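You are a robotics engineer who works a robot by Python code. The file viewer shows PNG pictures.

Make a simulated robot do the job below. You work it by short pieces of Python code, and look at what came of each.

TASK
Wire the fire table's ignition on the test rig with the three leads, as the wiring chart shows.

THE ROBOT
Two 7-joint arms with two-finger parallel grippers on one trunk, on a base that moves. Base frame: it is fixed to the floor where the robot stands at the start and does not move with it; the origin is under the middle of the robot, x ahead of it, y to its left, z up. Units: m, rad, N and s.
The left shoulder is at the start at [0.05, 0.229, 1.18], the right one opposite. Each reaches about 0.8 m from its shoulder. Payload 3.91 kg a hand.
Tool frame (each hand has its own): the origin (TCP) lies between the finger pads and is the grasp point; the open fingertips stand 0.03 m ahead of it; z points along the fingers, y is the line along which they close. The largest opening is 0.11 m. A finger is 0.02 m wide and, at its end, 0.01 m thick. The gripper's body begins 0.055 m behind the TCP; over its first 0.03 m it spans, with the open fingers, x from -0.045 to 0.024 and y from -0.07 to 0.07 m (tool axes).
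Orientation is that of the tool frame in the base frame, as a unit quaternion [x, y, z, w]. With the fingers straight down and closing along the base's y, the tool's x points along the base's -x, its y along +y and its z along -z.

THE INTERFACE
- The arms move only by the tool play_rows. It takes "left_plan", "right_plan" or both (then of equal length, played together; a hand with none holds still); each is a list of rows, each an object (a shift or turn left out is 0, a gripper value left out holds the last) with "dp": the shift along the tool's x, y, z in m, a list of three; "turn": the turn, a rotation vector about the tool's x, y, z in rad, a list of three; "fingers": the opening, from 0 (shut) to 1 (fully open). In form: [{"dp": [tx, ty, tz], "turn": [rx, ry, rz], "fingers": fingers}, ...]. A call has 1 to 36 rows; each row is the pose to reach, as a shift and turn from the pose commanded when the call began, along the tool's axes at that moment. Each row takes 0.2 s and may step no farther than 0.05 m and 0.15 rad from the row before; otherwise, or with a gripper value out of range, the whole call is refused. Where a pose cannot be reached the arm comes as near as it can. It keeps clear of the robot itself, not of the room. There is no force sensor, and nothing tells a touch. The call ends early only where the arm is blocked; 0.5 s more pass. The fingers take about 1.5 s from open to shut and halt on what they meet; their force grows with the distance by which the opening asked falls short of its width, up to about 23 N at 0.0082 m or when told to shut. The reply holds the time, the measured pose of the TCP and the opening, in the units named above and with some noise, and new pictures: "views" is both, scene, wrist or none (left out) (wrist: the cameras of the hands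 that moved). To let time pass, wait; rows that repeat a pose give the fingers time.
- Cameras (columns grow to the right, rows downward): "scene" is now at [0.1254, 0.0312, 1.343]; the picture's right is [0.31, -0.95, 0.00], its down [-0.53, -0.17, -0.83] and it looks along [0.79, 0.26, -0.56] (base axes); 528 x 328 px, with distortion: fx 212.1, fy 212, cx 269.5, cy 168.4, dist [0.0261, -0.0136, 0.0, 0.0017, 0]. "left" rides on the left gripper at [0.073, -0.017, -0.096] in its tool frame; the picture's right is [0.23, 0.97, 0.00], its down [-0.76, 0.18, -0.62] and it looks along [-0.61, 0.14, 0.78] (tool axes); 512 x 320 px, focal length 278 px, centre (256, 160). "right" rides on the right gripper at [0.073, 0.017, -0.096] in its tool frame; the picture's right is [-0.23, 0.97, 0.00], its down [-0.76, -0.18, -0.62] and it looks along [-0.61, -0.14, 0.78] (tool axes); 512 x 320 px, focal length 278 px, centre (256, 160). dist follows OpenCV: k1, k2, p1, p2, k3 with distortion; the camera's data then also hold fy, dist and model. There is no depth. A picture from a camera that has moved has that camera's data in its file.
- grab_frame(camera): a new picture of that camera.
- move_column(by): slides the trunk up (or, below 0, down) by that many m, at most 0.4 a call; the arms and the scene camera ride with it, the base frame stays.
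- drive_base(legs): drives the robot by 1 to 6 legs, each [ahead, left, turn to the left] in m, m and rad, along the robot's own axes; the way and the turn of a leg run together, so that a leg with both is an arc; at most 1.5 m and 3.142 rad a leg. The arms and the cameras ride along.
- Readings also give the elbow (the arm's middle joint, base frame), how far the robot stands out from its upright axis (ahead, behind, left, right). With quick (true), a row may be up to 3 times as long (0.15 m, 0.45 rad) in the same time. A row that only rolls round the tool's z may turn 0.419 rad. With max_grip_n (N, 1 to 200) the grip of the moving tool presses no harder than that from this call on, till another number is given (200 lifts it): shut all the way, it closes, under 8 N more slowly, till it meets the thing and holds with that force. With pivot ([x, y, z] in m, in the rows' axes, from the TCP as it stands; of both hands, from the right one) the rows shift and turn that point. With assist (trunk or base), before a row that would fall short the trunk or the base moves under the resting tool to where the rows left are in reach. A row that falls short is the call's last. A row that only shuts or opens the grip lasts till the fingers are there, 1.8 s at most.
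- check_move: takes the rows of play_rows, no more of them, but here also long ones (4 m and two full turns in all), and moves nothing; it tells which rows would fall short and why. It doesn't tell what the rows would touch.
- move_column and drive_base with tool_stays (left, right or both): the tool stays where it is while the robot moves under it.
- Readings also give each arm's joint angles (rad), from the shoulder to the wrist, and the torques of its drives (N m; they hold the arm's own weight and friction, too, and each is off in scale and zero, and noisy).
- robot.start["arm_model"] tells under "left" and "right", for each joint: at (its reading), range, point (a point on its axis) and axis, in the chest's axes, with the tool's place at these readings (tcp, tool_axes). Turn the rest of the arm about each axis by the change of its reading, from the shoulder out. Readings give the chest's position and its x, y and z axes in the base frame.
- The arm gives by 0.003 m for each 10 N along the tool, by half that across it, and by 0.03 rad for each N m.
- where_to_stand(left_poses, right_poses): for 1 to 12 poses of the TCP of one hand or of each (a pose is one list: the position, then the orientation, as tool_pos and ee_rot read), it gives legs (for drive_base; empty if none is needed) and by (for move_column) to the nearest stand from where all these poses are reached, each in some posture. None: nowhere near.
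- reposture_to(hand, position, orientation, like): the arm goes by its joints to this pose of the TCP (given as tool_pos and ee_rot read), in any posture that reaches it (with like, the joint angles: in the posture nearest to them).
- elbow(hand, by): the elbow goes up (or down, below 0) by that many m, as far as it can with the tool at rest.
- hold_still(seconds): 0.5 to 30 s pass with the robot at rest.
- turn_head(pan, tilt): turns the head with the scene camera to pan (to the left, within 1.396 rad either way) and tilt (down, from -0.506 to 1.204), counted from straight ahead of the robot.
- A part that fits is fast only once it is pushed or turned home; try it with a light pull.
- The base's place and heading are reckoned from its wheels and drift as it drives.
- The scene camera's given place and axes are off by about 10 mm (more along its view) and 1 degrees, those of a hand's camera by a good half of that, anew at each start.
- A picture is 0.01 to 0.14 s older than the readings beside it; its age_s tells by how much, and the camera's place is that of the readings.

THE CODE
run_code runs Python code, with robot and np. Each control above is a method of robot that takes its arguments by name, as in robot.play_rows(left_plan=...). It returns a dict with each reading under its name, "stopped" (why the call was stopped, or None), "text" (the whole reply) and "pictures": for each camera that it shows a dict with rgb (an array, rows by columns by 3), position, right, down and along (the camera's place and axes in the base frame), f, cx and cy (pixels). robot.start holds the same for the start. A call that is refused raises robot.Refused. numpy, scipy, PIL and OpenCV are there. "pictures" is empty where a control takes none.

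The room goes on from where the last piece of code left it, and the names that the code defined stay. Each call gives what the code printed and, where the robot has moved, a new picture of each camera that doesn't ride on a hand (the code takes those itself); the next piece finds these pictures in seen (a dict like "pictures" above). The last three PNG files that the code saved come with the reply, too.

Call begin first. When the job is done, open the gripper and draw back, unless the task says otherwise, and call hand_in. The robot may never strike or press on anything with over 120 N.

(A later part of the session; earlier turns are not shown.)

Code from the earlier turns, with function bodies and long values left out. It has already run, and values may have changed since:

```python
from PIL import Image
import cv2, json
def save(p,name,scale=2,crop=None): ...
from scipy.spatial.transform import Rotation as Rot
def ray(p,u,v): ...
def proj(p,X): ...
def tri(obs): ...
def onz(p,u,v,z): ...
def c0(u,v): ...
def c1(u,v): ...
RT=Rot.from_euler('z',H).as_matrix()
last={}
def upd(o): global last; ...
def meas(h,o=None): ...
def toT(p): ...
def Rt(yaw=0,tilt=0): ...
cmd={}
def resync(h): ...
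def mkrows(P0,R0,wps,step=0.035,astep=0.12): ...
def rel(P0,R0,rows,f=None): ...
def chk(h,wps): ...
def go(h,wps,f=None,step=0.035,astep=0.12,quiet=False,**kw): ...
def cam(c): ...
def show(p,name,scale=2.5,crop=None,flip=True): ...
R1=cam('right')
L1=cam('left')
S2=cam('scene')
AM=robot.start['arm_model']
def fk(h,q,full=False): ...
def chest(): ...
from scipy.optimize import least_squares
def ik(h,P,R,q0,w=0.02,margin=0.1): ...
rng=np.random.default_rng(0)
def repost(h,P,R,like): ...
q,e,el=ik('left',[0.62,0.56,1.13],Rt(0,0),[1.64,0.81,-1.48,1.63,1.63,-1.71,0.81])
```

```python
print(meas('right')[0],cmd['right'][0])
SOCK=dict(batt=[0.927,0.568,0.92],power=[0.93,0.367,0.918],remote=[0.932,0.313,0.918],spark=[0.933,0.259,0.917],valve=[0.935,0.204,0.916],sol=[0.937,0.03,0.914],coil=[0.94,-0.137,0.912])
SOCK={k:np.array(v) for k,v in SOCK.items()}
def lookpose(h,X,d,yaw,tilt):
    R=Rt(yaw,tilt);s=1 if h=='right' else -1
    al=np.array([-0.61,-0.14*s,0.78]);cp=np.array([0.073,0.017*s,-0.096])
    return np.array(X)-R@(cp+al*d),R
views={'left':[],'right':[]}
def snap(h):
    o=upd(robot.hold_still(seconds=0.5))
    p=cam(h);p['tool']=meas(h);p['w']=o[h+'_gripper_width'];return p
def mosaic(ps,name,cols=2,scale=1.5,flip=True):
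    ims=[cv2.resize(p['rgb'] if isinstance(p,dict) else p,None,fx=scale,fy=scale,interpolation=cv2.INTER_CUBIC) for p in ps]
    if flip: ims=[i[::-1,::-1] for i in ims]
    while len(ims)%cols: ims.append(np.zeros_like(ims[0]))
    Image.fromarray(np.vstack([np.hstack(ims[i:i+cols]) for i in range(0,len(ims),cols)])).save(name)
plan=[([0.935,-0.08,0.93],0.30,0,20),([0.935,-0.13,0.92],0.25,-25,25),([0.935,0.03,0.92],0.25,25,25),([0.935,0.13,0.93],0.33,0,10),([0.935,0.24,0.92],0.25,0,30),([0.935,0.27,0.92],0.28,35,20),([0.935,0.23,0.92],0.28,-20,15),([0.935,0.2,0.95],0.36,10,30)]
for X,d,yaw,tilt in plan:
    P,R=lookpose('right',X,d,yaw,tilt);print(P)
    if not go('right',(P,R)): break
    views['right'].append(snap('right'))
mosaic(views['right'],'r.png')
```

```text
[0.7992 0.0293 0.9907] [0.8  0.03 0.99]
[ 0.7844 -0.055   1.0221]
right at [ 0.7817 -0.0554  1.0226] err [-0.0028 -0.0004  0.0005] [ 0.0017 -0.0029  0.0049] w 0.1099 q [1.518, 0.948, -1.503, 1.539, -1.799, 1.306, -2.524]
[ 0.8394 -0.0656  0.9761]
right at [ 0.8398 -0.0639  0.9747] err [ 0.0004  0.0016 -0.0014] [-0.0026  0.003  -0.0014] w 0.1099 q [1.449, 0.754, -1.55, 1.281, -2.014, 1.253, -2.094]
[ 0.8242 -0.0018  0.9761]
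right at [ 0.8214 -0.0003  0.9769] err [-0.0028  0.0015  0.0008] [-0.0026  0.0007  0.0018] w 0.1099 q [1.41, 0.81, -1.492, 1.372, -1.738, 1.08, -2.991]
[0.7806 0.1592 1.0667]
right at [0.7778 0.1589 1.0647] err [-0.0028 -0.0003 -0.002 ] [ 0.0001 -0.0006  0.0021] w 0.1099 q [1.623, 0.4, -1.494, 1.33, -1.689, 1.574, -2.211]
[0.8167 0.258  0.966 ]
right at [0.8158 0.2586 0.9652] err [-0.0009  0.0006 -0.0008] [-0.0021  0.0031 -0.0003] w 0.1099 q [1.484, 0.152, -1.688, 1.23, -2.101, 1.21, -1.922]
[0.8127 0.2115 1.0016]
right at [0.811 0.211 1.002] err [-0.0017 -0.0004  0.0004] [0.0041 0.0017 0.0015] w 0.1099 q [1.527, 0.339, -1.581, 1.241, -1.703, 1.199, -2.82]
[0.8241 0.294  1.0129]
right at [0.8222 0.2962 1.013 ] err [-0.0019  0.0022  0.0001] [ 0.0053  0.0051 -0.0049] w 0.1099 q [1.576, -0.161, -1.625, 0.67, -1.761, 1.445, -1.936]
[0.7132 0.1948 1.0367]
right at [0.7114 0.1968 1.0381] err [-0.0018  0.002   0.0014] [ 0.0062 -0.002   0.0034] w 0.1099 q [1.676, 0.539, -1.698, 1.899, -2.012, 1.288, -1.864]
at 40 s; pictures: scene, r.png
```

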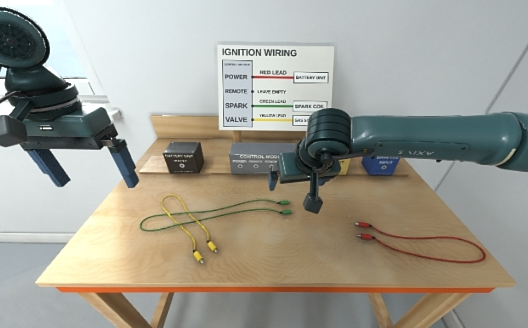

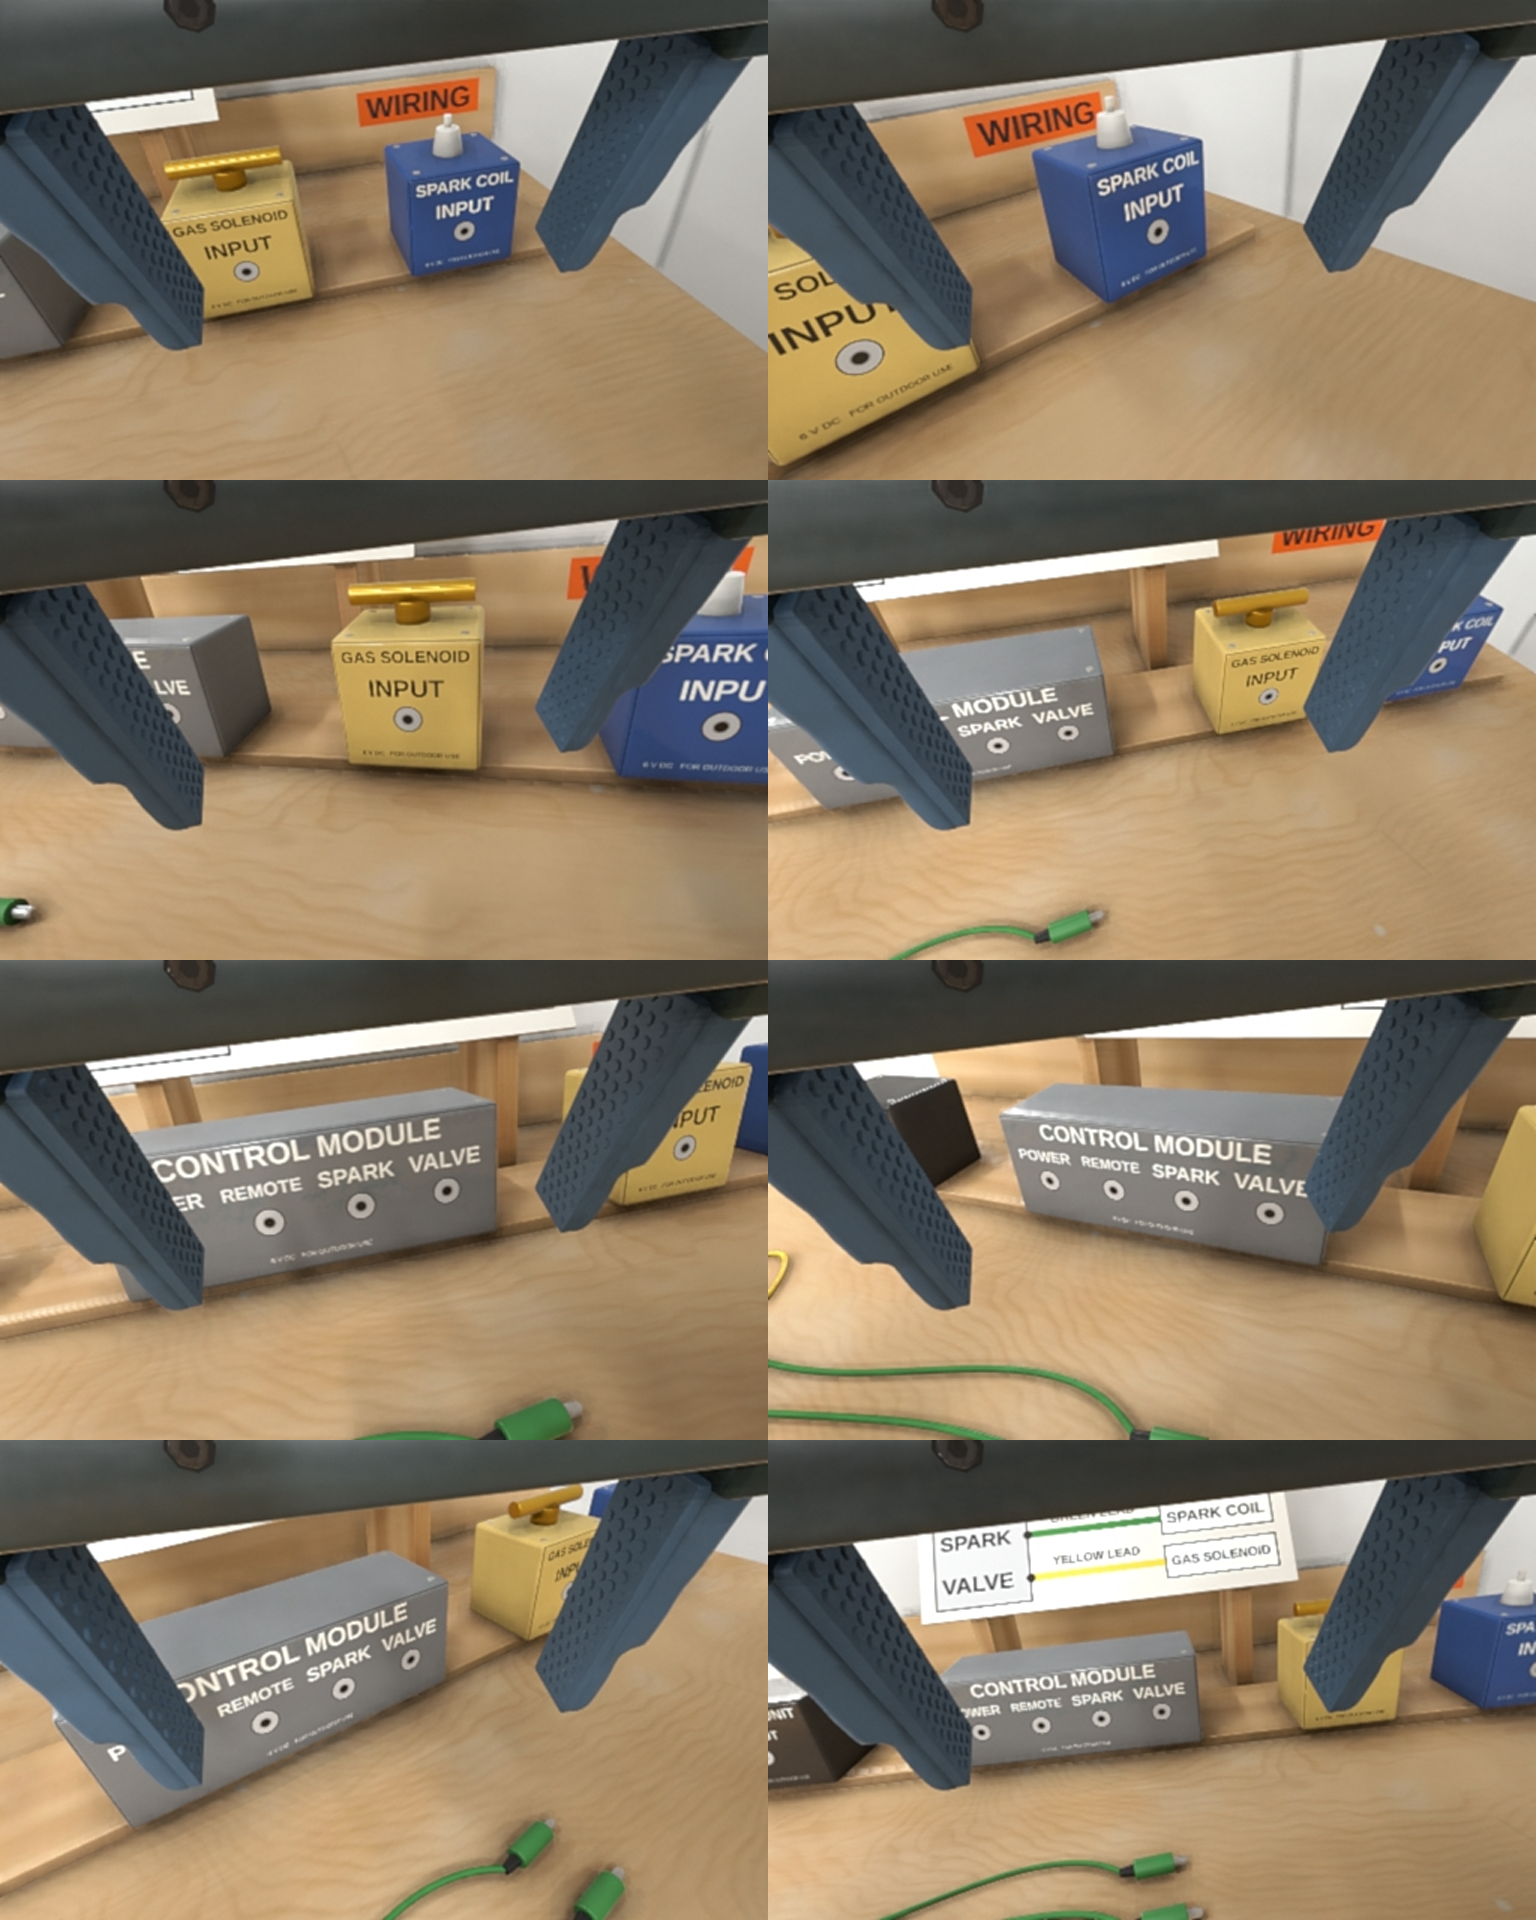

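```python
go('right',([0.68,-0.08,1.08],Rt(0,10)))
plan=[([0.935,0.55,0.94],0.34,0,20),([0.935,0.57,0.925],0.25,25,25),([0.935,0.50,0.93],0.30,-25,25),([0.935,0.45,0.94],0.35,10,10),([0.935,0.33,0.925],0.25,0,30),([0.935,0.28,0.925],0.28,-35,20),([0.935,0.34,0.925],0.28,20,15),([0.935,0.35,0.95],0.36,-10,30)]
for X,d,yaw,tilt in plan:
    P,R=lookpose('left',X,d,yaw,tilt);print(P)
    if not go('left',(P,R)): break
    views['left'].append(snap('left'))
mosaic(views['left'],'l.png')
```

```text
right at [ 0.6771 -0.0782  1.0802] err [-0.0029  0.0018  0.0002] [0.0041 0.001  0.0045] w 0.1099 q [1.761, 1.171, -1.606, 1.819, -1.567, 1.548, -2.492]
[0.7508 0.5194 1.053 ]
left at [0.7513 0.518  1.0507] err [ 0.0004 -0.0014 -0.0023] [ 0.0003 -0.0004  0.0025] w 0.1099 q [1.372, 0.867, -1.234, 1.702, 1.218, -1.524, 0.777]
[0.8394 0.5056 0.9811]
left at [0.8387 0.5038 0.9816] err [-0.0007 -0.0018  0.0005] [-0.0013  0.0067  0.0026] w 0.1099 q [1.306, 0.564, -1.3, 1.278, 0.932, -1.433, 1.126]
[0.7812 0.5441 1.0086]
left at [0.7824 0.5443 1.0092] err [0.0012 0.0002 0.0006] [ 0.0004 -0.0005 -0.0008] w 0.1099 q [1.272, 0.929, -1.225, 1.56, 1.325, -1.239, 0.155]
[0.774  0.3891 1.0899]
left at [0.7743 0.3908 1.0891] err [ 0.0003  0.0017 -0.0008] [0.0053 0.0012 0.0004] w 0.1099 q [1.511, 0.415, -1.262, 1.344, 1.293, -1.756, 1.037]
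[0.8167 0.312  0.971 ]
left at [0.817  0.3134 0.9695] err [ 0.0003  0.0014 -0.0015] [ 0.0003  0.0029 -0.0017] w 0.1099 q [1.342, 0.29, -1.466, 1.337, 0.89, -1.299, 1.096]
[0.8127 0.3385 1.0066]
left at [0.8142 0.3398 1.0075] err [0.0015 0.0013 0.0009] [ 0.0001  0.0021 -0.0054] w 0.1099 q [1.401, 0.38, -1.365, 1.257, 1.295, -1.316, 0.237]
[0.8241 0.276  1.0179]
left at [0.8227 0.2763 1.0178] err [-0.0014  0.0003 -0.0001] [ 0.0029 -0.0006 -0.0001] w 0.1099 q [1.477, -0.002, -1.398, 0.873, 1.141, -1.546, 1.197]
[0.7132 0.3552 1.0367]
left at [0.7134 0.3545 1.0349] err [ 0.0003 -0.0007 -0.0018] [-0.0005 -0.0002 -0.0037] w 0.1099 q [1.443, 0.616, -1.454, 1.92, 1.018, -1.414, 1.131]
at 60 s; pictures: scene, l.png
```

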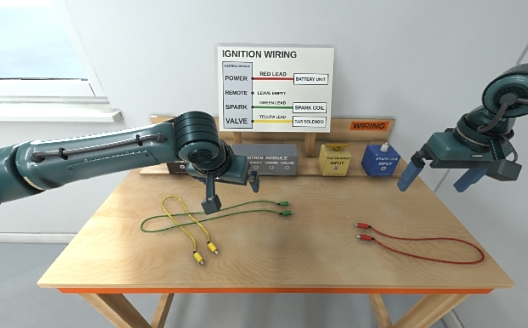

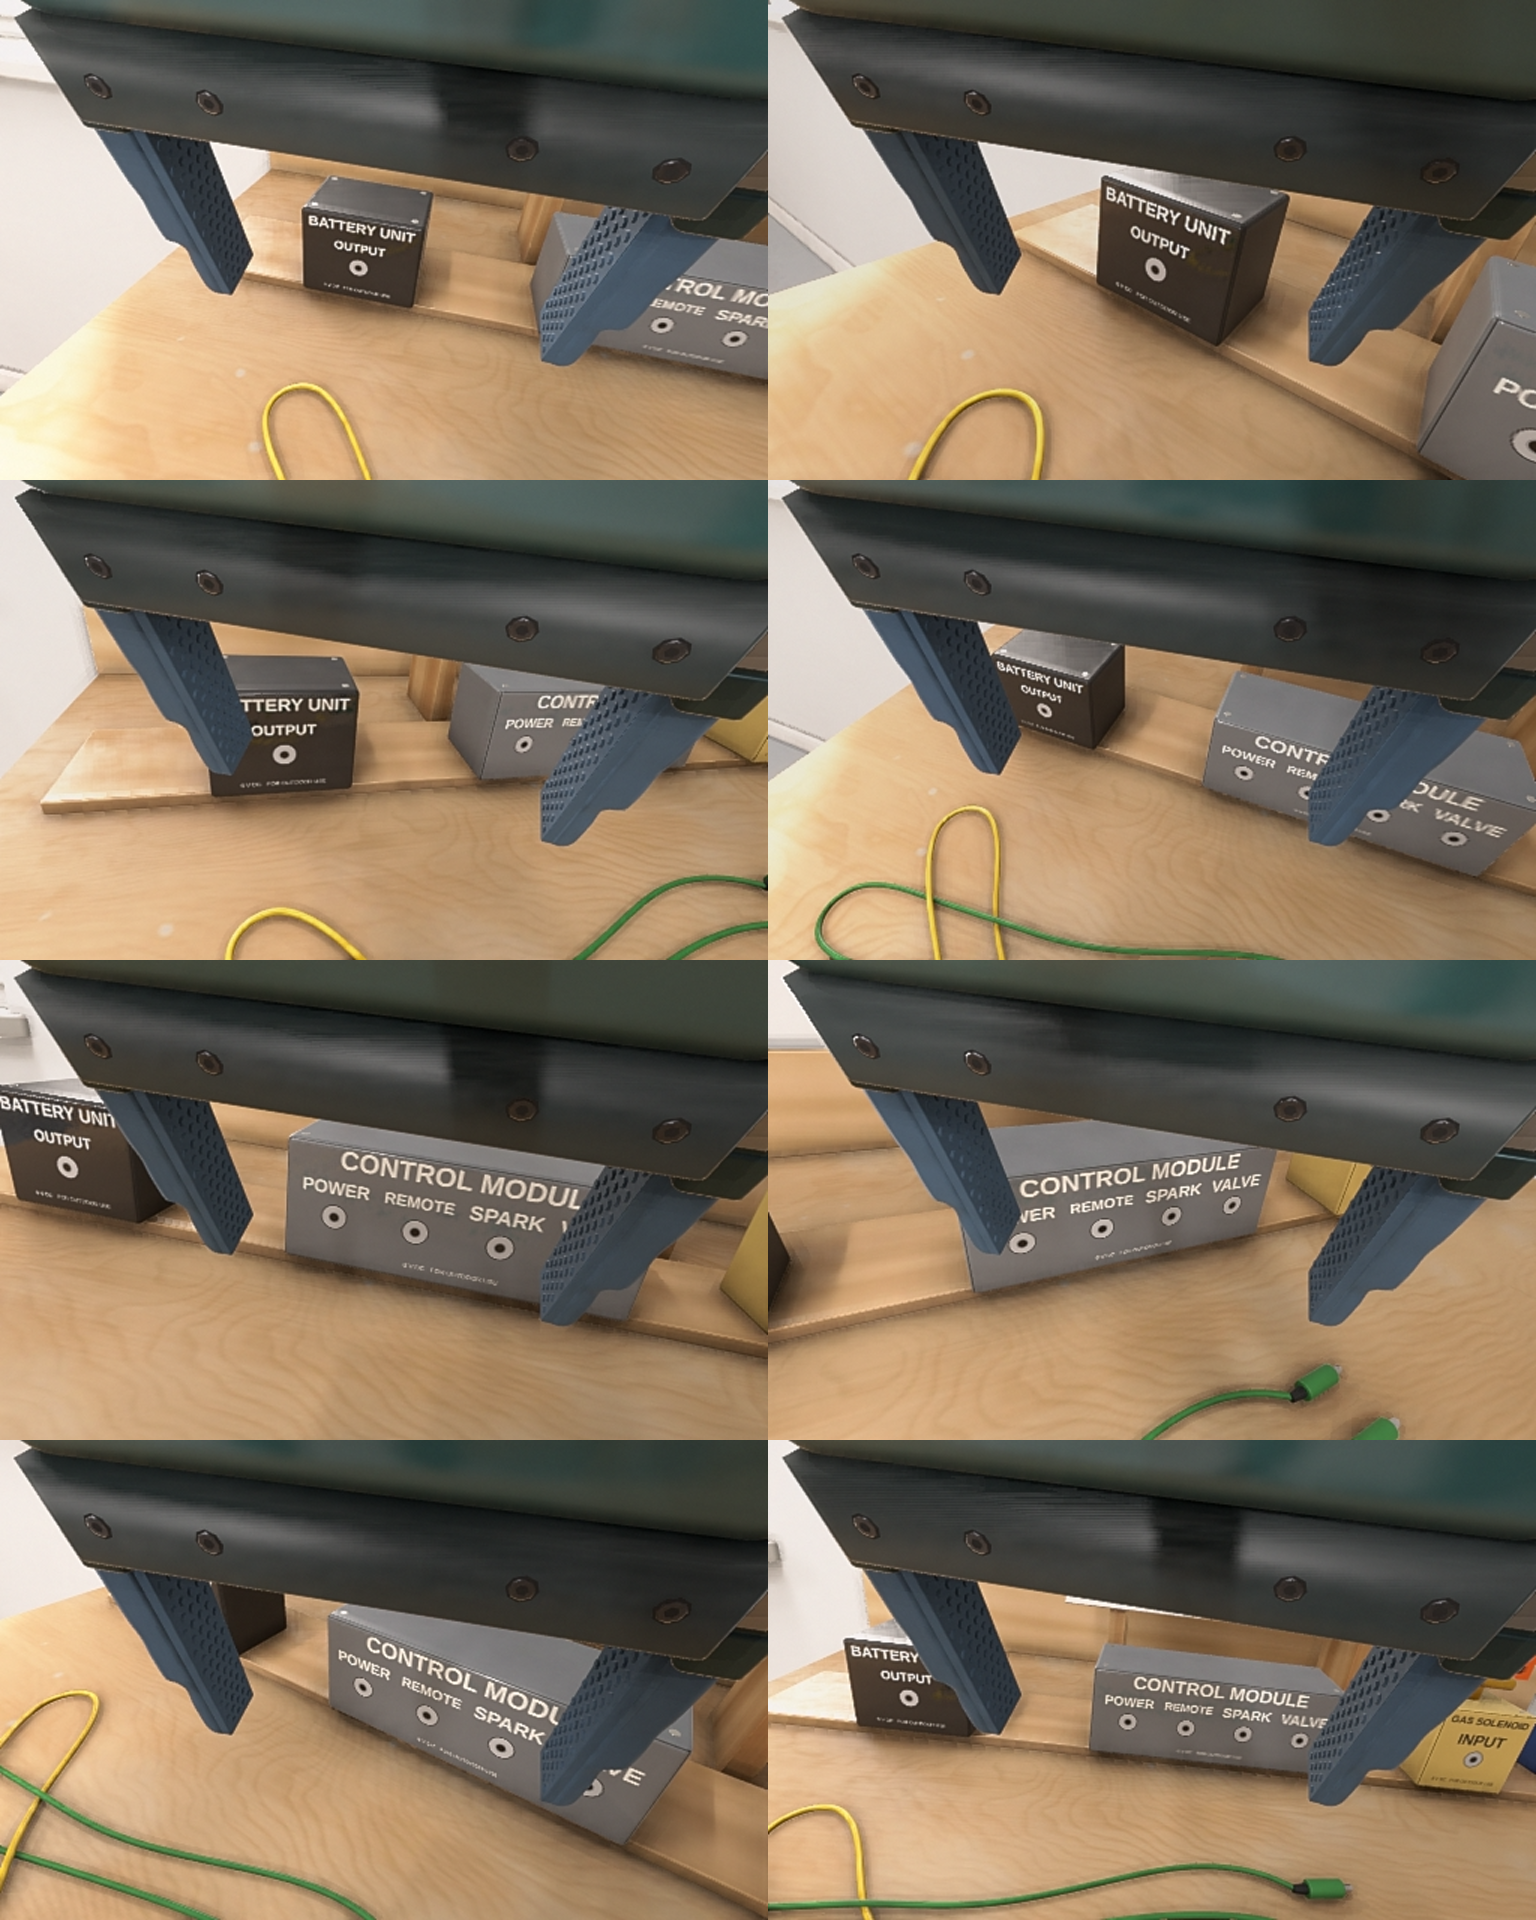

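```python
MO={'right':[('sol',246,271),('coil',464,231),('coil',1158,232),('sol',860,357),('sol',408,719),('coil',721,726),('spark',998,745),('valve',1068,733),('sol',1268,696),('coil',1438,665),
('remote',269,1222),('spark',361,1205),('valve',447,1190),('sol',685,1147),('power',1049,1180),('remote',1113,1190),('spark',1186,1201),('valve',1269,1213),('remote',265,1722),('spark',343,1688),('valve',410,1659),('power',981,1732),('remote',1041,1725),('spark',1101,1718),('valve',1161,1712)],
'left':[('batt',358,268),('remote',662,325),('spark',734,339),('batt',1155,269),('batt',284,754),('power',523,744),('batt',1044,710),('power',1243,773),('spark',1378,815),('valve',1453,839),('batt',67,1167),('power',334,1217),('remote',415,1232),('spark',499,1248),('power',1022,1243),('remote',1101,1229),('spark',1171,1216),('valve',1232,1205),('power',363,1687),('remote',427,1715),('spark',501,1748),('batt',909,1698),('power',1127,1722),('remote',1185,1728),('spark',1243,1734),('valve',1300,1741),('sol',1473,1759)]}
def darkc(p,u,v,r=3.2):
    g=cv2.resize(p['rgb'].astype(np.float32).mean(2),None,fx=4,fy=4,interpolation=cv2.INTER_CUBIC)
    for it in range(4):
        U,V=(u+.5)*4-.5,(v+.5)*4-.5
        x0,y0=int(U)-24,int(V)-24
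        yy,xx=np.mgrid[y0:y0+49,x0:x0+49]
        m=(xx-U)**2+(yy-V)**2<(r*4)**2
        a=g[np.clip(yy,0,g.shape[0]-1),np.clip(xx,0,g.shape[1]-1)]
        th=(a[m].min()+a[m].max())/2
        w=np.clip(th-a,0,None)*m
        u=((w*xx).sum()/w.sum()+.5)/4-.5;v=((w*yy).sum()/w.sum()+.5)/4-.5
    return u,v
OBS=[]
for h in MO:
    for n,X,Y in MO[h]:
        i=(Y//480)*2+X//768
        u=(767.5-X%768)/1.5-.5;v=(479.5-Y%480)/1.5-.5
        uu,vv=darkc(views[h][i],u,v)
        if np.hypot(uu-u,vv-v)>1.2: print('far',h,n,i,uu-u,vv-v)
        OBS.append((h,i,n,uu,vv))
def camR(p):
    M=np.array([p['right'],p['down'],p['along']]).T
    U,_,Vt=np.linalg.svd(M);return U@Vt
def corr(p,m,dv=None):
    R=camR(p);q=dict(p)
    pos=p['position']+R@m[:3];R=R@Rot.from_rotvec(m[3:6]).as_matrix()
    if dv is not None:
        D=Rot.from_rotvec(dv[3:]).as_matrix();t=p['tool'][0]
        pos=t+D@(pos-t)+dv[:3];R=D@R
    q.update(position=pos,right=R[:,0],down=R[:,1],along=R[:,2]);q['f']=p['f']*(1+m[6]);return q
names=list(SOCK)
def unpack(x):
    M={'right':x[0:7],'left':x[7:14]};S=dict(zip(names,x[14:35].reshape(7,3)));D=x[35:].reshape(2,8,6);return M,S,{'right':D[0],'left':D[1]}
def res(x):
    M,S,D=unpack(x)
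    C={h:[corr(views[h][i],M[h],D[h][i]) for i in range(8)] for h in M}
    r=[(proj(C[h][i],S[n])-[u,v])/0.25 for h,i,n,u,v in OBS]
    pr=[M[h]/np.array([.005,.005,.005,.012,.012,.012,.003]) for h in M]+[(D[h]/np.array([.0007]*3+[.002]*3)).ravel() for h in M]
    return np.concatenate(r+pr)
x0=np.r_[np.zeros(14),np.array([SOCK[n] for n in names]).ravel(),np.zeros(96)]
s=least_squares(res,x0,x_scale=1e-3)
M,S,D=unpack(s.x);sd=np.sqrt(np.diag(np.linalg.inv(s.jac.T@s.jac)))
print(M,sd[:14]);print(S,sd[14:35]);print(D);print(np.std(s.fun[:2*len(OBS)])*.25)
```

```text
{'right': array([ 0.0011, -0.0048,  0.0122,  0.0086,  0.0034, -0.0045,  0.0027]), 'left': array([ 0.0026,  0.0043, -0.0079, -0.0045, -0.0085, -0.001 , -0.0023])} [0.001  0.0018 0.0014 0.0031 0.0028 0.002  0.0027 0.0011 0.002  0.0015 0.0036 0.0028 0.0021 0.0028]
{'batt': array([0.9469, 0.5718, 0.9012]), 'power': array([0.9491, 0.3663, 0.9009]), 'remote': array([0.9499, 0.3106, 0.9007]), 'spark': array([0.9506, 0.2549, 0.9006]), 'valve': array([0.9513, 0.199 , 0.9004]), 'sol': array([0.9539, 0.0231, 0.8997]), 'coil': array([ 0.9558, -0.1469,  0.8996])} [0.0011 0.0011 0.002  0.0008 0.0009 0.0018 0.0007 0.0009 0.0018 0.0008 0.0009 0.0018 0.0008 0.0009 0.0018 0.001  0.0009 0.002  0.0018 0.0012 0.0021]
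{'right': array([[ 0.0004,  0.0002,  0.0001,  0.    , -0.0006,  0.0004],
       [-0.0002, -0.0002, -0.0002, -0.0004,  0.0003, -0.0001],
       [-0.0002, -0.0002,  0.0003,  0.0001, -0.0002, -0.0006],
       [ 0.0003, -0.0003, -0.0003, -0.0002, -0.    ,  0.    ],
       [ 0.0005,  0.0005,  0.0001,  0.0009, -0.0004,  0.0009],
       [ 0.0002, -0.0002,  0.0003,  0.0003, -0.0005, -0.0004],
       [-0.0003,  0.0004,  0.    ,  0.0001,  0.0003,  0.0002],
       [-0.0001, -0.0001, -0.0007, -0.0005,  0.0015, -0.0003]]), 'left': array([[-0.0003,  0.    ,  0.0002,  0.0002,  0.0001, -0.0005],
       [ 0.0004, -0.0002,  0.0004,  0.0001, -0.0006, -0.0004],
       [-0.    , -0.0003, -0.0005, -0.0001,  0.0007, -0.0001],
       [-0.0001,  0.    , -0.0003,  0.0004,  0.0006,  0.    ],
       [ 0.0002,  0.0005, -0.0008, -0.0008,  0.0008,  0.0005],
       [ 0.0002, -0.0006,  0.0005, -0.0001, -0.0008, -0.0009],
       [-0.0005,  0.0001, -0.0001,  0.0001,  0.0006,  0.0004],
       [-0.0003,  0.0003,  0.0009, -0.0004, -0.0014,  0.0005]])}
0.04807229083203471
at 60 s; pictures: none, as the robot has not moved
```

```python
SOCK=S
def snap(h,wait=True):
    if wait: o=upd(robot.hold_still(seconds=0.5))
    p=cam(h);p['tool']=meas(h);p['w']=last[h+'_gripper_width'];p['raw']=dict(p);return corr(p,M[h])
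def fl(p,X,sc=2.5):
    u,v=proj(p,X);return np.array([(511.5-u)*sc-.5,(319.5-v)*sc-.5]).round(1)
def uf(p,X,Y,sc=2.5):
    return (p,511.5-(X+.5)/sc,319.5-(Y+.5)/sc)
for h in M:
    p=corr(views[h][0],M[h]);P,R=p['tool']
    print(h,'cam in tool',R.T@(p['position']-P))
    for sy in (1,-1):
        for sx in (1,-1): print(h,sx,sy,fl(p,P+R@np.array([.01*sx,.055*sy,.03])),fl(views[h][0],P+R@np.array([.01*sx,.055*sy,.03])))
go('left',([0.62,0.58,1.08],Rt(0,10)))
P,R=lookpose('right',[0.79,0.21,0.86],0.2,0,0);print(P)
go('right',[([0.72,0.18,1.05],R),(P,R)]);A=snap('right')
P,R=lookpose('right',[0.79,0.21,0.86],0.2,-70,0);print(P)
go('right',(P,R));B=snap('right')
show(A,'a.png');show(B,'b.png')
```

```text
right cam in tool [ 0.0696  0.0173 -0.0834]
right 1 1 [347.9 575.2] [367.3 590.6]
right -1 1 [350.8 478.1] [368.1 500.8]
right 1 -1 [932.9 456.3] [900.4 478. ]
right -1 -1 [887.8 378.8] [860.6 405.6]
left cam in tool [ 0.0741 -0.0154 -0.1031]
left 1 1 [388.2 500.7] [368.8 482.5]
left -1 1 [425.6 429.4] [409.8 408.9]
left 1 -1 [900.9 610.4] [910.7 597.6]
left -1 -1 [900.1 523. ] [909.7 505.9]
left at [0.62   0.5796 1.0823] err [-0.     -0.0004  0.0023] [-0.0002 -0.0066 -0.0019] w 0.1099 q [1.478, 1.255, -1.264, 2.065, 1.522, -1.651, 0.789]
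[0.741 0.221 0.92 ]
right at [0.7394 0.2225 0.9207] err [-0.0016  0.0015  0.0007] [ 0.0042  0.0016 -0.0066] w 0.1099 q [1.445, 0.216, -1.702, 1.194, -1.623, 1.379, -2.14]
[0.7836 0.2598 0.92  ]
right at [0.7811 0.2608 0.9216] err [-0.0025  0.001   0.0016] [ 0.0024  0.0058 -0.0025] w 0.1099 q [1.422, -0.021, -1.663, 0.778, -1.607, 1.403, -1.103]
at 68 s; pictures: scene, a.png, b.png
```

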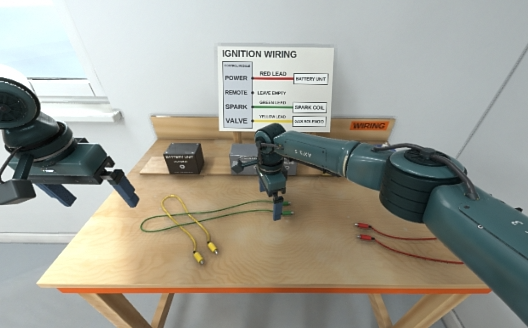

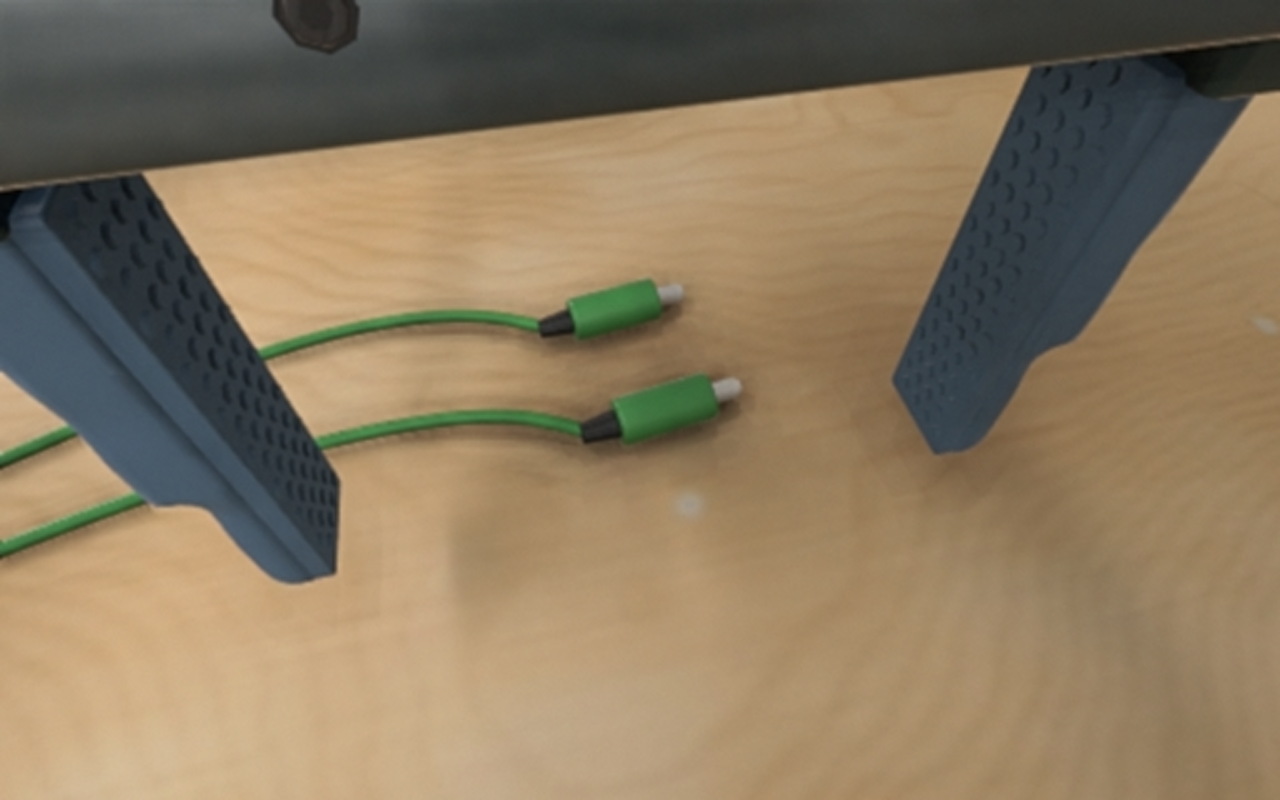

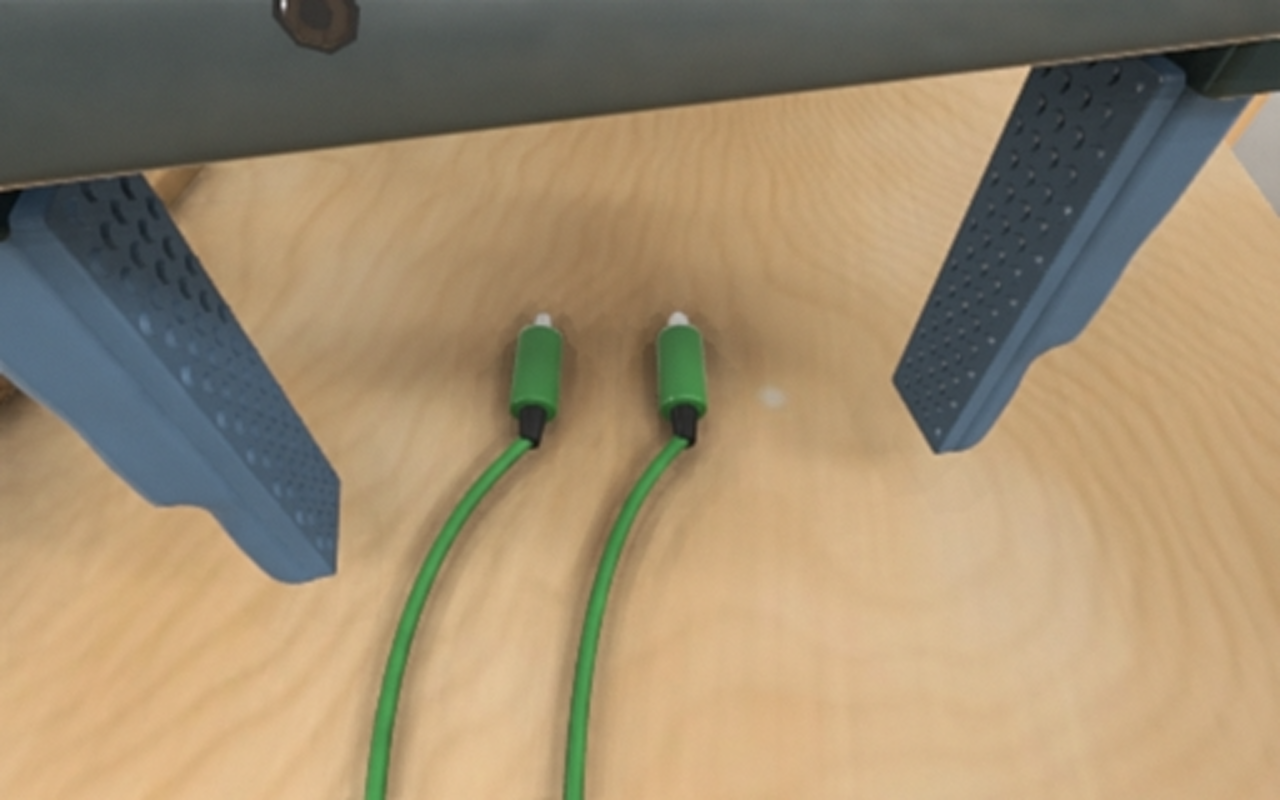

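```python
def T(*obs):
    X,e=tri([uf(*o) for o in obs]);return X,np.round(e,1).tolist()
print('g1 tip',T((A,682,292),(B,544,316)))
print('g2 tip',T((A,740,387),(B,678,315)))
print('g1 boot',T((A,541,328),(B,530,438)))
print('g2 boot',T((A,583,432),(B,684,438)))
print('g1 rear',T((A,572,318),(B,534,408)))
print('g2 rear',T((A,618,421),(B,683,407)))
print('spot',T((A,688,504),(B,772,397)))
z=0.857
for n,a in dict(tip=(740,387),front=(714,394),rear=(618,421),boot=(583,432),e1=(660,383),e2=(672,431)).items(): print(n,onz(*uf(A,*a),z))
show(A,'a.png',10,(200,130,305,215))
```

```text
g1 tip (array([0.8198, 0.193 , 0.857 ]), [[-0.1, 0.2], [-0.1, -0.2]])
g2 tip (array([0.7808, 0.1872, 0.8567]), [[-0.1, 0.3], [-0.1, -0.3]])
g1 boot (array([0.8139, 0.2368, 0.858 ]), [[-0.2, 0.4], [-0.2, -0.4]])
g2 boot (array([0.7752, 0.2315, 0.8575]), [[-0.2, 0.4], [-0.2, -0.4]])
g1 rear (array([0.8149, 0.2276, 0.8586]), [[-0.0, 0.1], [-0.0, -0.1]])
g2 rear (array([0.7763, 0.222 , 0.858 ]), [[-0.2, 0.4], [-0.2, -0.4]])
spot (array([0.7522, 0.2096, 0.8507]), [[-0.1, 0.1], [-0.0, -0.1]])
tip [0.7803 0.1875 0.857 ]
front [0.7796 0.1951 0.857 ]
rear [0.7767 0.2221 0.857 ]
boot [0.7753 0.2317 0.857 ]
e1 [0.7866 0.2083 0.857 ]
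e2 [0.7704 0.2092 0.857 ]
at 68 s; pictures: a.png
```

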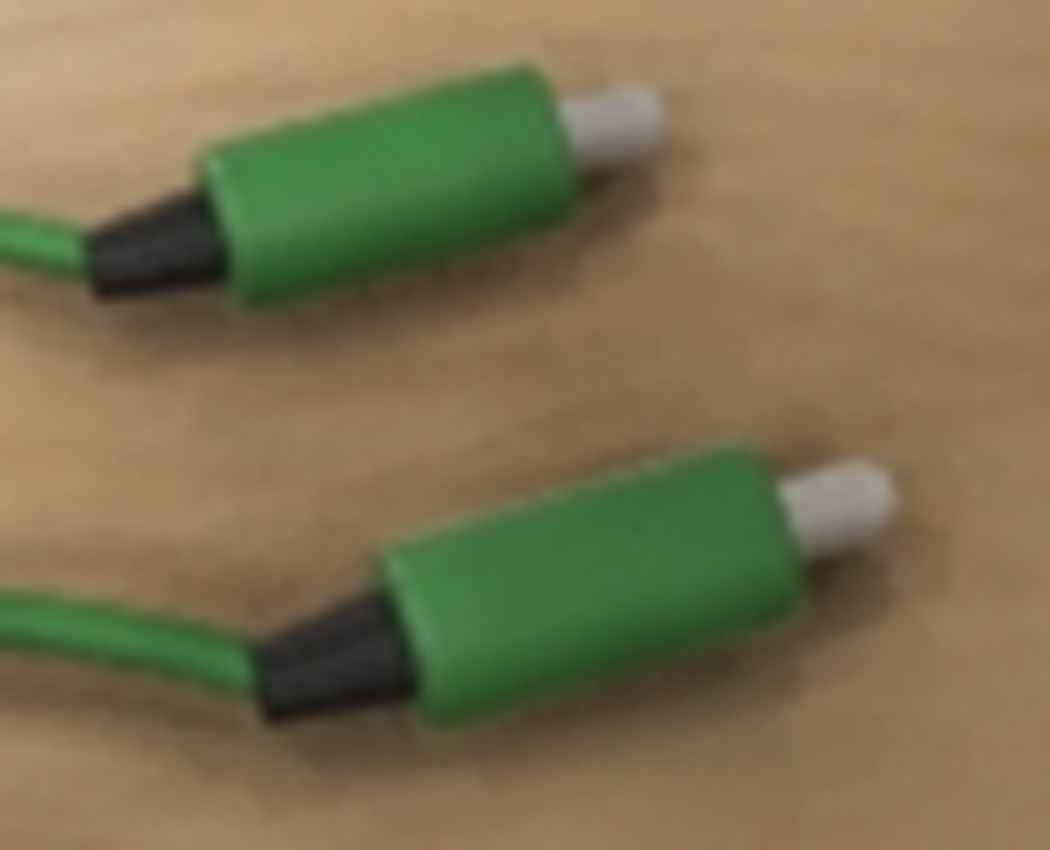

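```python
go('right',[([0.76,0.22,1.02],Rt(-70,0)),([0.66,0.1,1.05],Rt(-130,0)),([0.58,0.05,1.05],Rt(-190,15))])
A=snap('right')
go('right',[([0.56,0.25,1.05],Rt(-170,15))])
B=snap('right')
show(A,'a.png');show(B,'b.png')
```

```text
right at [0.5786 0.0501 1.0501] err [-0.0014  0.0001  0.0001] [-0.0005 -0.0009 -0.0002] w 0.1099 q [1.721, 0.941, -1.669, 1.977, -1.234, 1.649, 1.218]
right at [0.5573 0.2524 1.0513] err [-0.0027  0.0024  0.0013] [ 0.0027  0.0035 -0.0026] w 0.1099 q [1.698, 0.288, -1.628, 1.772, -1.197, 1.593, 1.306]
at 76 s; pictures: scene, a.png, b.png
```

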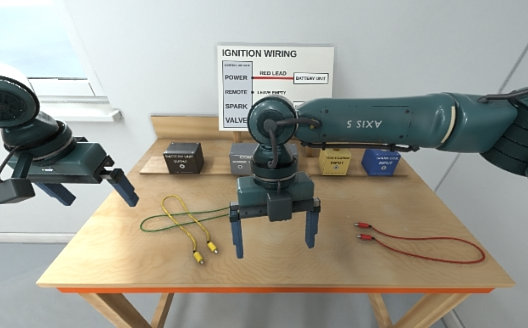

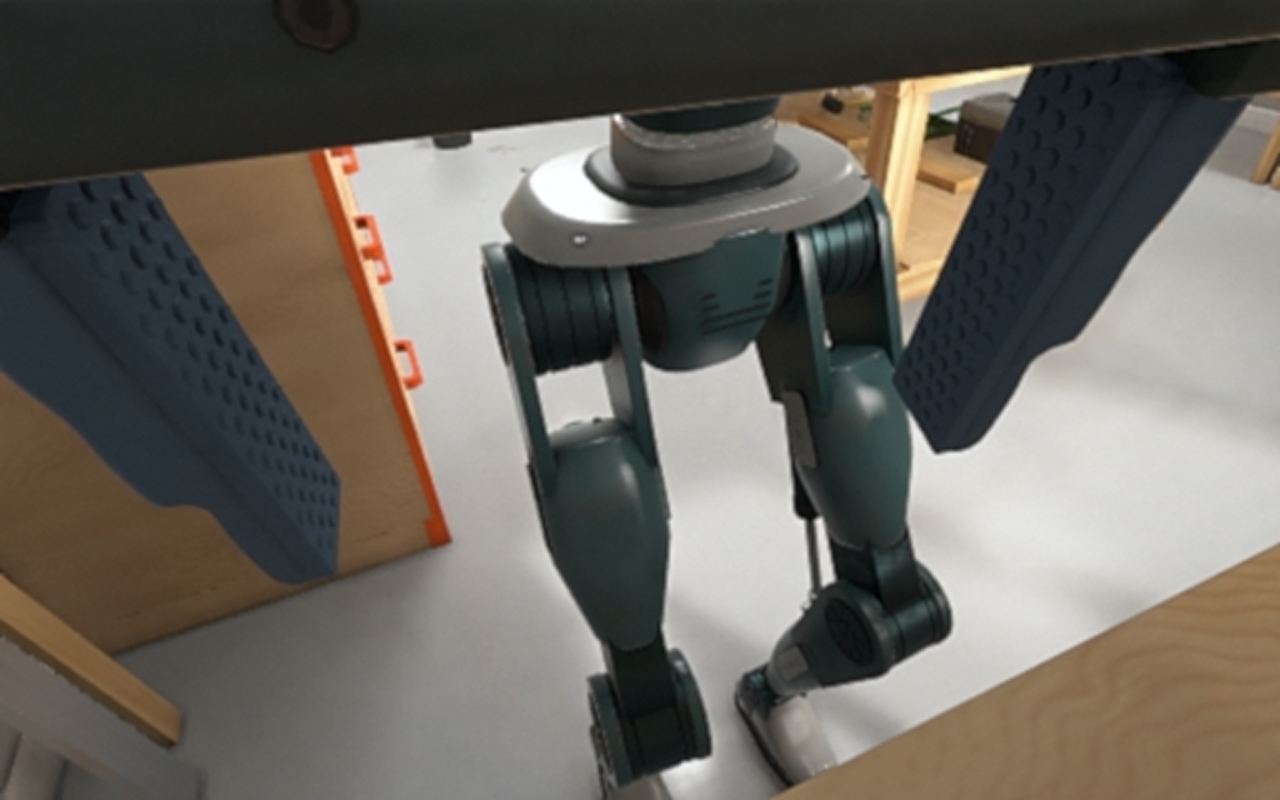

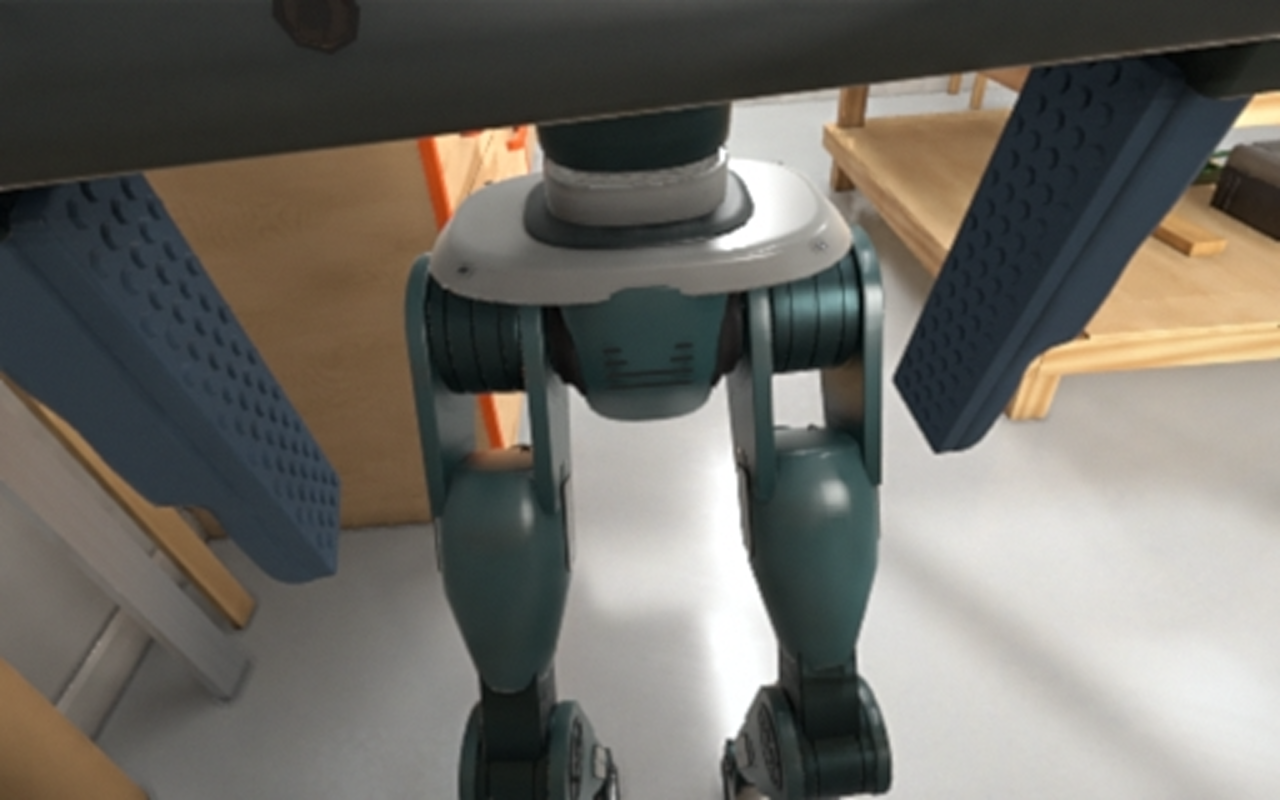

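```python
print('hip front',T((A,745,232),(B,645,288)))
print('screw',T((A,578,240),(B,464,270)))
print('thigh bottom',T((A,635,646),(B,508,690)))
print('thigh bottom2',T((A,880,545),(B,822,668)))
print('edge',onz(*uf(A,780,797),0.8505),onz(*uf(A,1275,547),0.8505),chest()[0])
```

```text
hip front (array([0.2488, 0.2598, 0.8994]), [[0.1, 0.6], [-0.1, -0.7]])
screw (array([0.2239, 0.1417, 0.9091]), [[0.1, 0.3], [-0.0, -0.3]])
thigh bottom (array([0.3197, 0.124 , 0.5668]), [[0.1, 0.2], [-0.0, -0.2]])
thigh bottom2 (array([0.313 , 0.3926, 0.5588]), [[-0.2, -0.4], [0.1, 0.5]])
edge [0.5743 0.0929 0.8505] [0.5721 0.3538 0.8505] [0.2074 0.2593 1.2083]
at 76 s; pictures: none, as the robot has not moved
```

```python
go('right',[([0.60,0.05,1.08],Rt(-90,0)),([0.62,0.03,1.08],Rt(0,10))])
o=upd(robot.drive_base(legs=[[0.12,0,0]]));print(o['stopped'],chest())
resync('left');resync('right');print(cmd['left'][0],cmd['right'][0])
V2={'left':[],'right':[]}
for h,X,d,yaw,tilt in [('right',[0.955,-0.07,0.91],0.30,0,20),('right',[0.955,-0.08,0.91],0.28,30,25),('right',[0.955,0.14,0.91],0.33,0,15),('right',[0.955,0.25,0.91],0.26,25,25),('right',[0.955,0.23,0.91],0.26,-15,25)]:
    P,R=lookpose(h,X,d,yaw,tilt)
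    if not go(h,(P,R)): break
    V2[h].append(snap(h))
go('right',([0.72,0.0,1.05],Rt(0,10)))
for h,X,d,yaw,tilt in [('left',[0.95,0.55,0.915],0.26,15,25),('left',[0.95,0.48,0.915],0.32,-20,20),('left',[0.95,0.33,0.915],0.26,0,28)]:
    P,R=lookpose(h,X,d,yaw,tilt)
    if not go(h,(P,R)): break
    V2[h].append(snap(h))
def marked(p,pts):
    im=p['rgb'].copy()
    for X in pts:
        u,v=proj(p,X);cv2.circle(im,(int(round(u*16)),int(round(v*16))),12*16,(255,0,0),1,cv2.LINE_AA,4)
    return im
mosaic([marked(p,SOCK.values()) for p in V2['right']+V2['left']],'a.png')
```

```text
right at [0.6186 0.0304 1.0809] err [-0.0014  0.0004  0.0009] [ 0.001   0.0033 -0.0038] w 0.1099 q [1.656, 1.044, -1.477, 2.128, -1.595, 1.611, -2.053]
None (array([0.3266, 0.2606, 1.2131]), array([[ 1.    , -0.0059,  0.0008],
       [ 0.0059,  1.    ,  0.    ],
       [-0.0008,  0.    ,  1.    ]]))
[0.7384 0.5793 1.0808] [0.7363 0.0301 1.0805]
right at [ 0.8041 -0.0433  1.0017] err [-0.0004  0.0017 -0.0004] [-0.0031 -0.0021 -0.0022] w 0.1099 q [1.466, 1.173, -1.553, 1.969, -1.902, 1.278, -2.29]
!!STOP None [-0.0063  0.0235  0.0055] [-0.0086  0.0198 -0.1398] t: 86.3
left_tool_pos: [0.6063, 0.7164, 1.0811]
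left_ee_rot: [-0.1, 0.991, 0.009, 0.088]
left_gripper_width: 0.1099
left_joint angles: [1.518, 1.257, -1.319, 2.065, 1.524, -1.634, 0.792]
left_joint torques: [9.03, -0.06, 4.9, -1.45, -0.21, 0.07, -0.07]
left_elbow: [0.3187, 0.8589, 1.2125]
right_tool_pos: [0.8209, 0.0593, 0.9851]
right_ee_rot: [-0.283, 0.937, 0.06, 0.197]
right_gripper_width: 0.1099
right_joint angles: [1.4, 1.316, -1.538, 1.806, -1.696, 1.04, -3.009]
right_joint torques: [13.18, 1.03, 7.66, 0.04, 0.14, -0.29, 0.06]
right_elbow: [0.5183, -0.1618, 1.1957]
right hand out of reach, approached as far as the arm can: row 4 (row 4: joint 7 at its end (1 is at the shoulder); short by 0.006 m and 0.035 rad)
right joints allow a turn about the tool's z of: [5.934, 0.0]
trunk travel left (down, up): [-0.433, 0.07]
robot x, y, heading: [0.2677, 0.3168, 0.214]
stands out: [0.532, 0.295, 0.583, 0.584]
chest position: [0.2672, 0.3212, 1.2131]
chest axes: [[0.9782, 0.2075, -0.0001], [-0.2075, 0.9782, -0.0002], [0.0001, 0.0002, 1.0]]
head pan, tilt: [0.002, 0.651]
right at [0.72   0.0006 1.0499] err [-0.      0.0006 -0.0001] [-0.0026 -0.0043  0.0059] w 0.1099 q [1.546, 1.176, -1.452, 2.203, -1.674, 1.564, -2.119]
left at [0.8361 0.5015 0.9766] err [-0.0004  0.002   0.001 ] [-0.0006 -0.0008  0.0041] w 0.1099 q [1.311, 0.888, -1.452, 1.89, 0.967, -1.412, 1.295]
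left at [0.784  0.5117 1.0194] err [0.0007 0.0005 0.0019] [-0.0031  0.0012  0.0032] w 0.1099 q [1.386, 1.115, -1.403, 2.047, 1.309, -1.314, 0.595]
left at [0.8245 0.3103 0.97  ] err [ 0.0002 -0.0003  0.0009] [0.0048 0.0031 0.0025] w 0.1099 q [1.33, 0.421, -1.525, 1.799, 0.866, -1.48, 1.391]
at 94 s; pictures: scene, a.png
```

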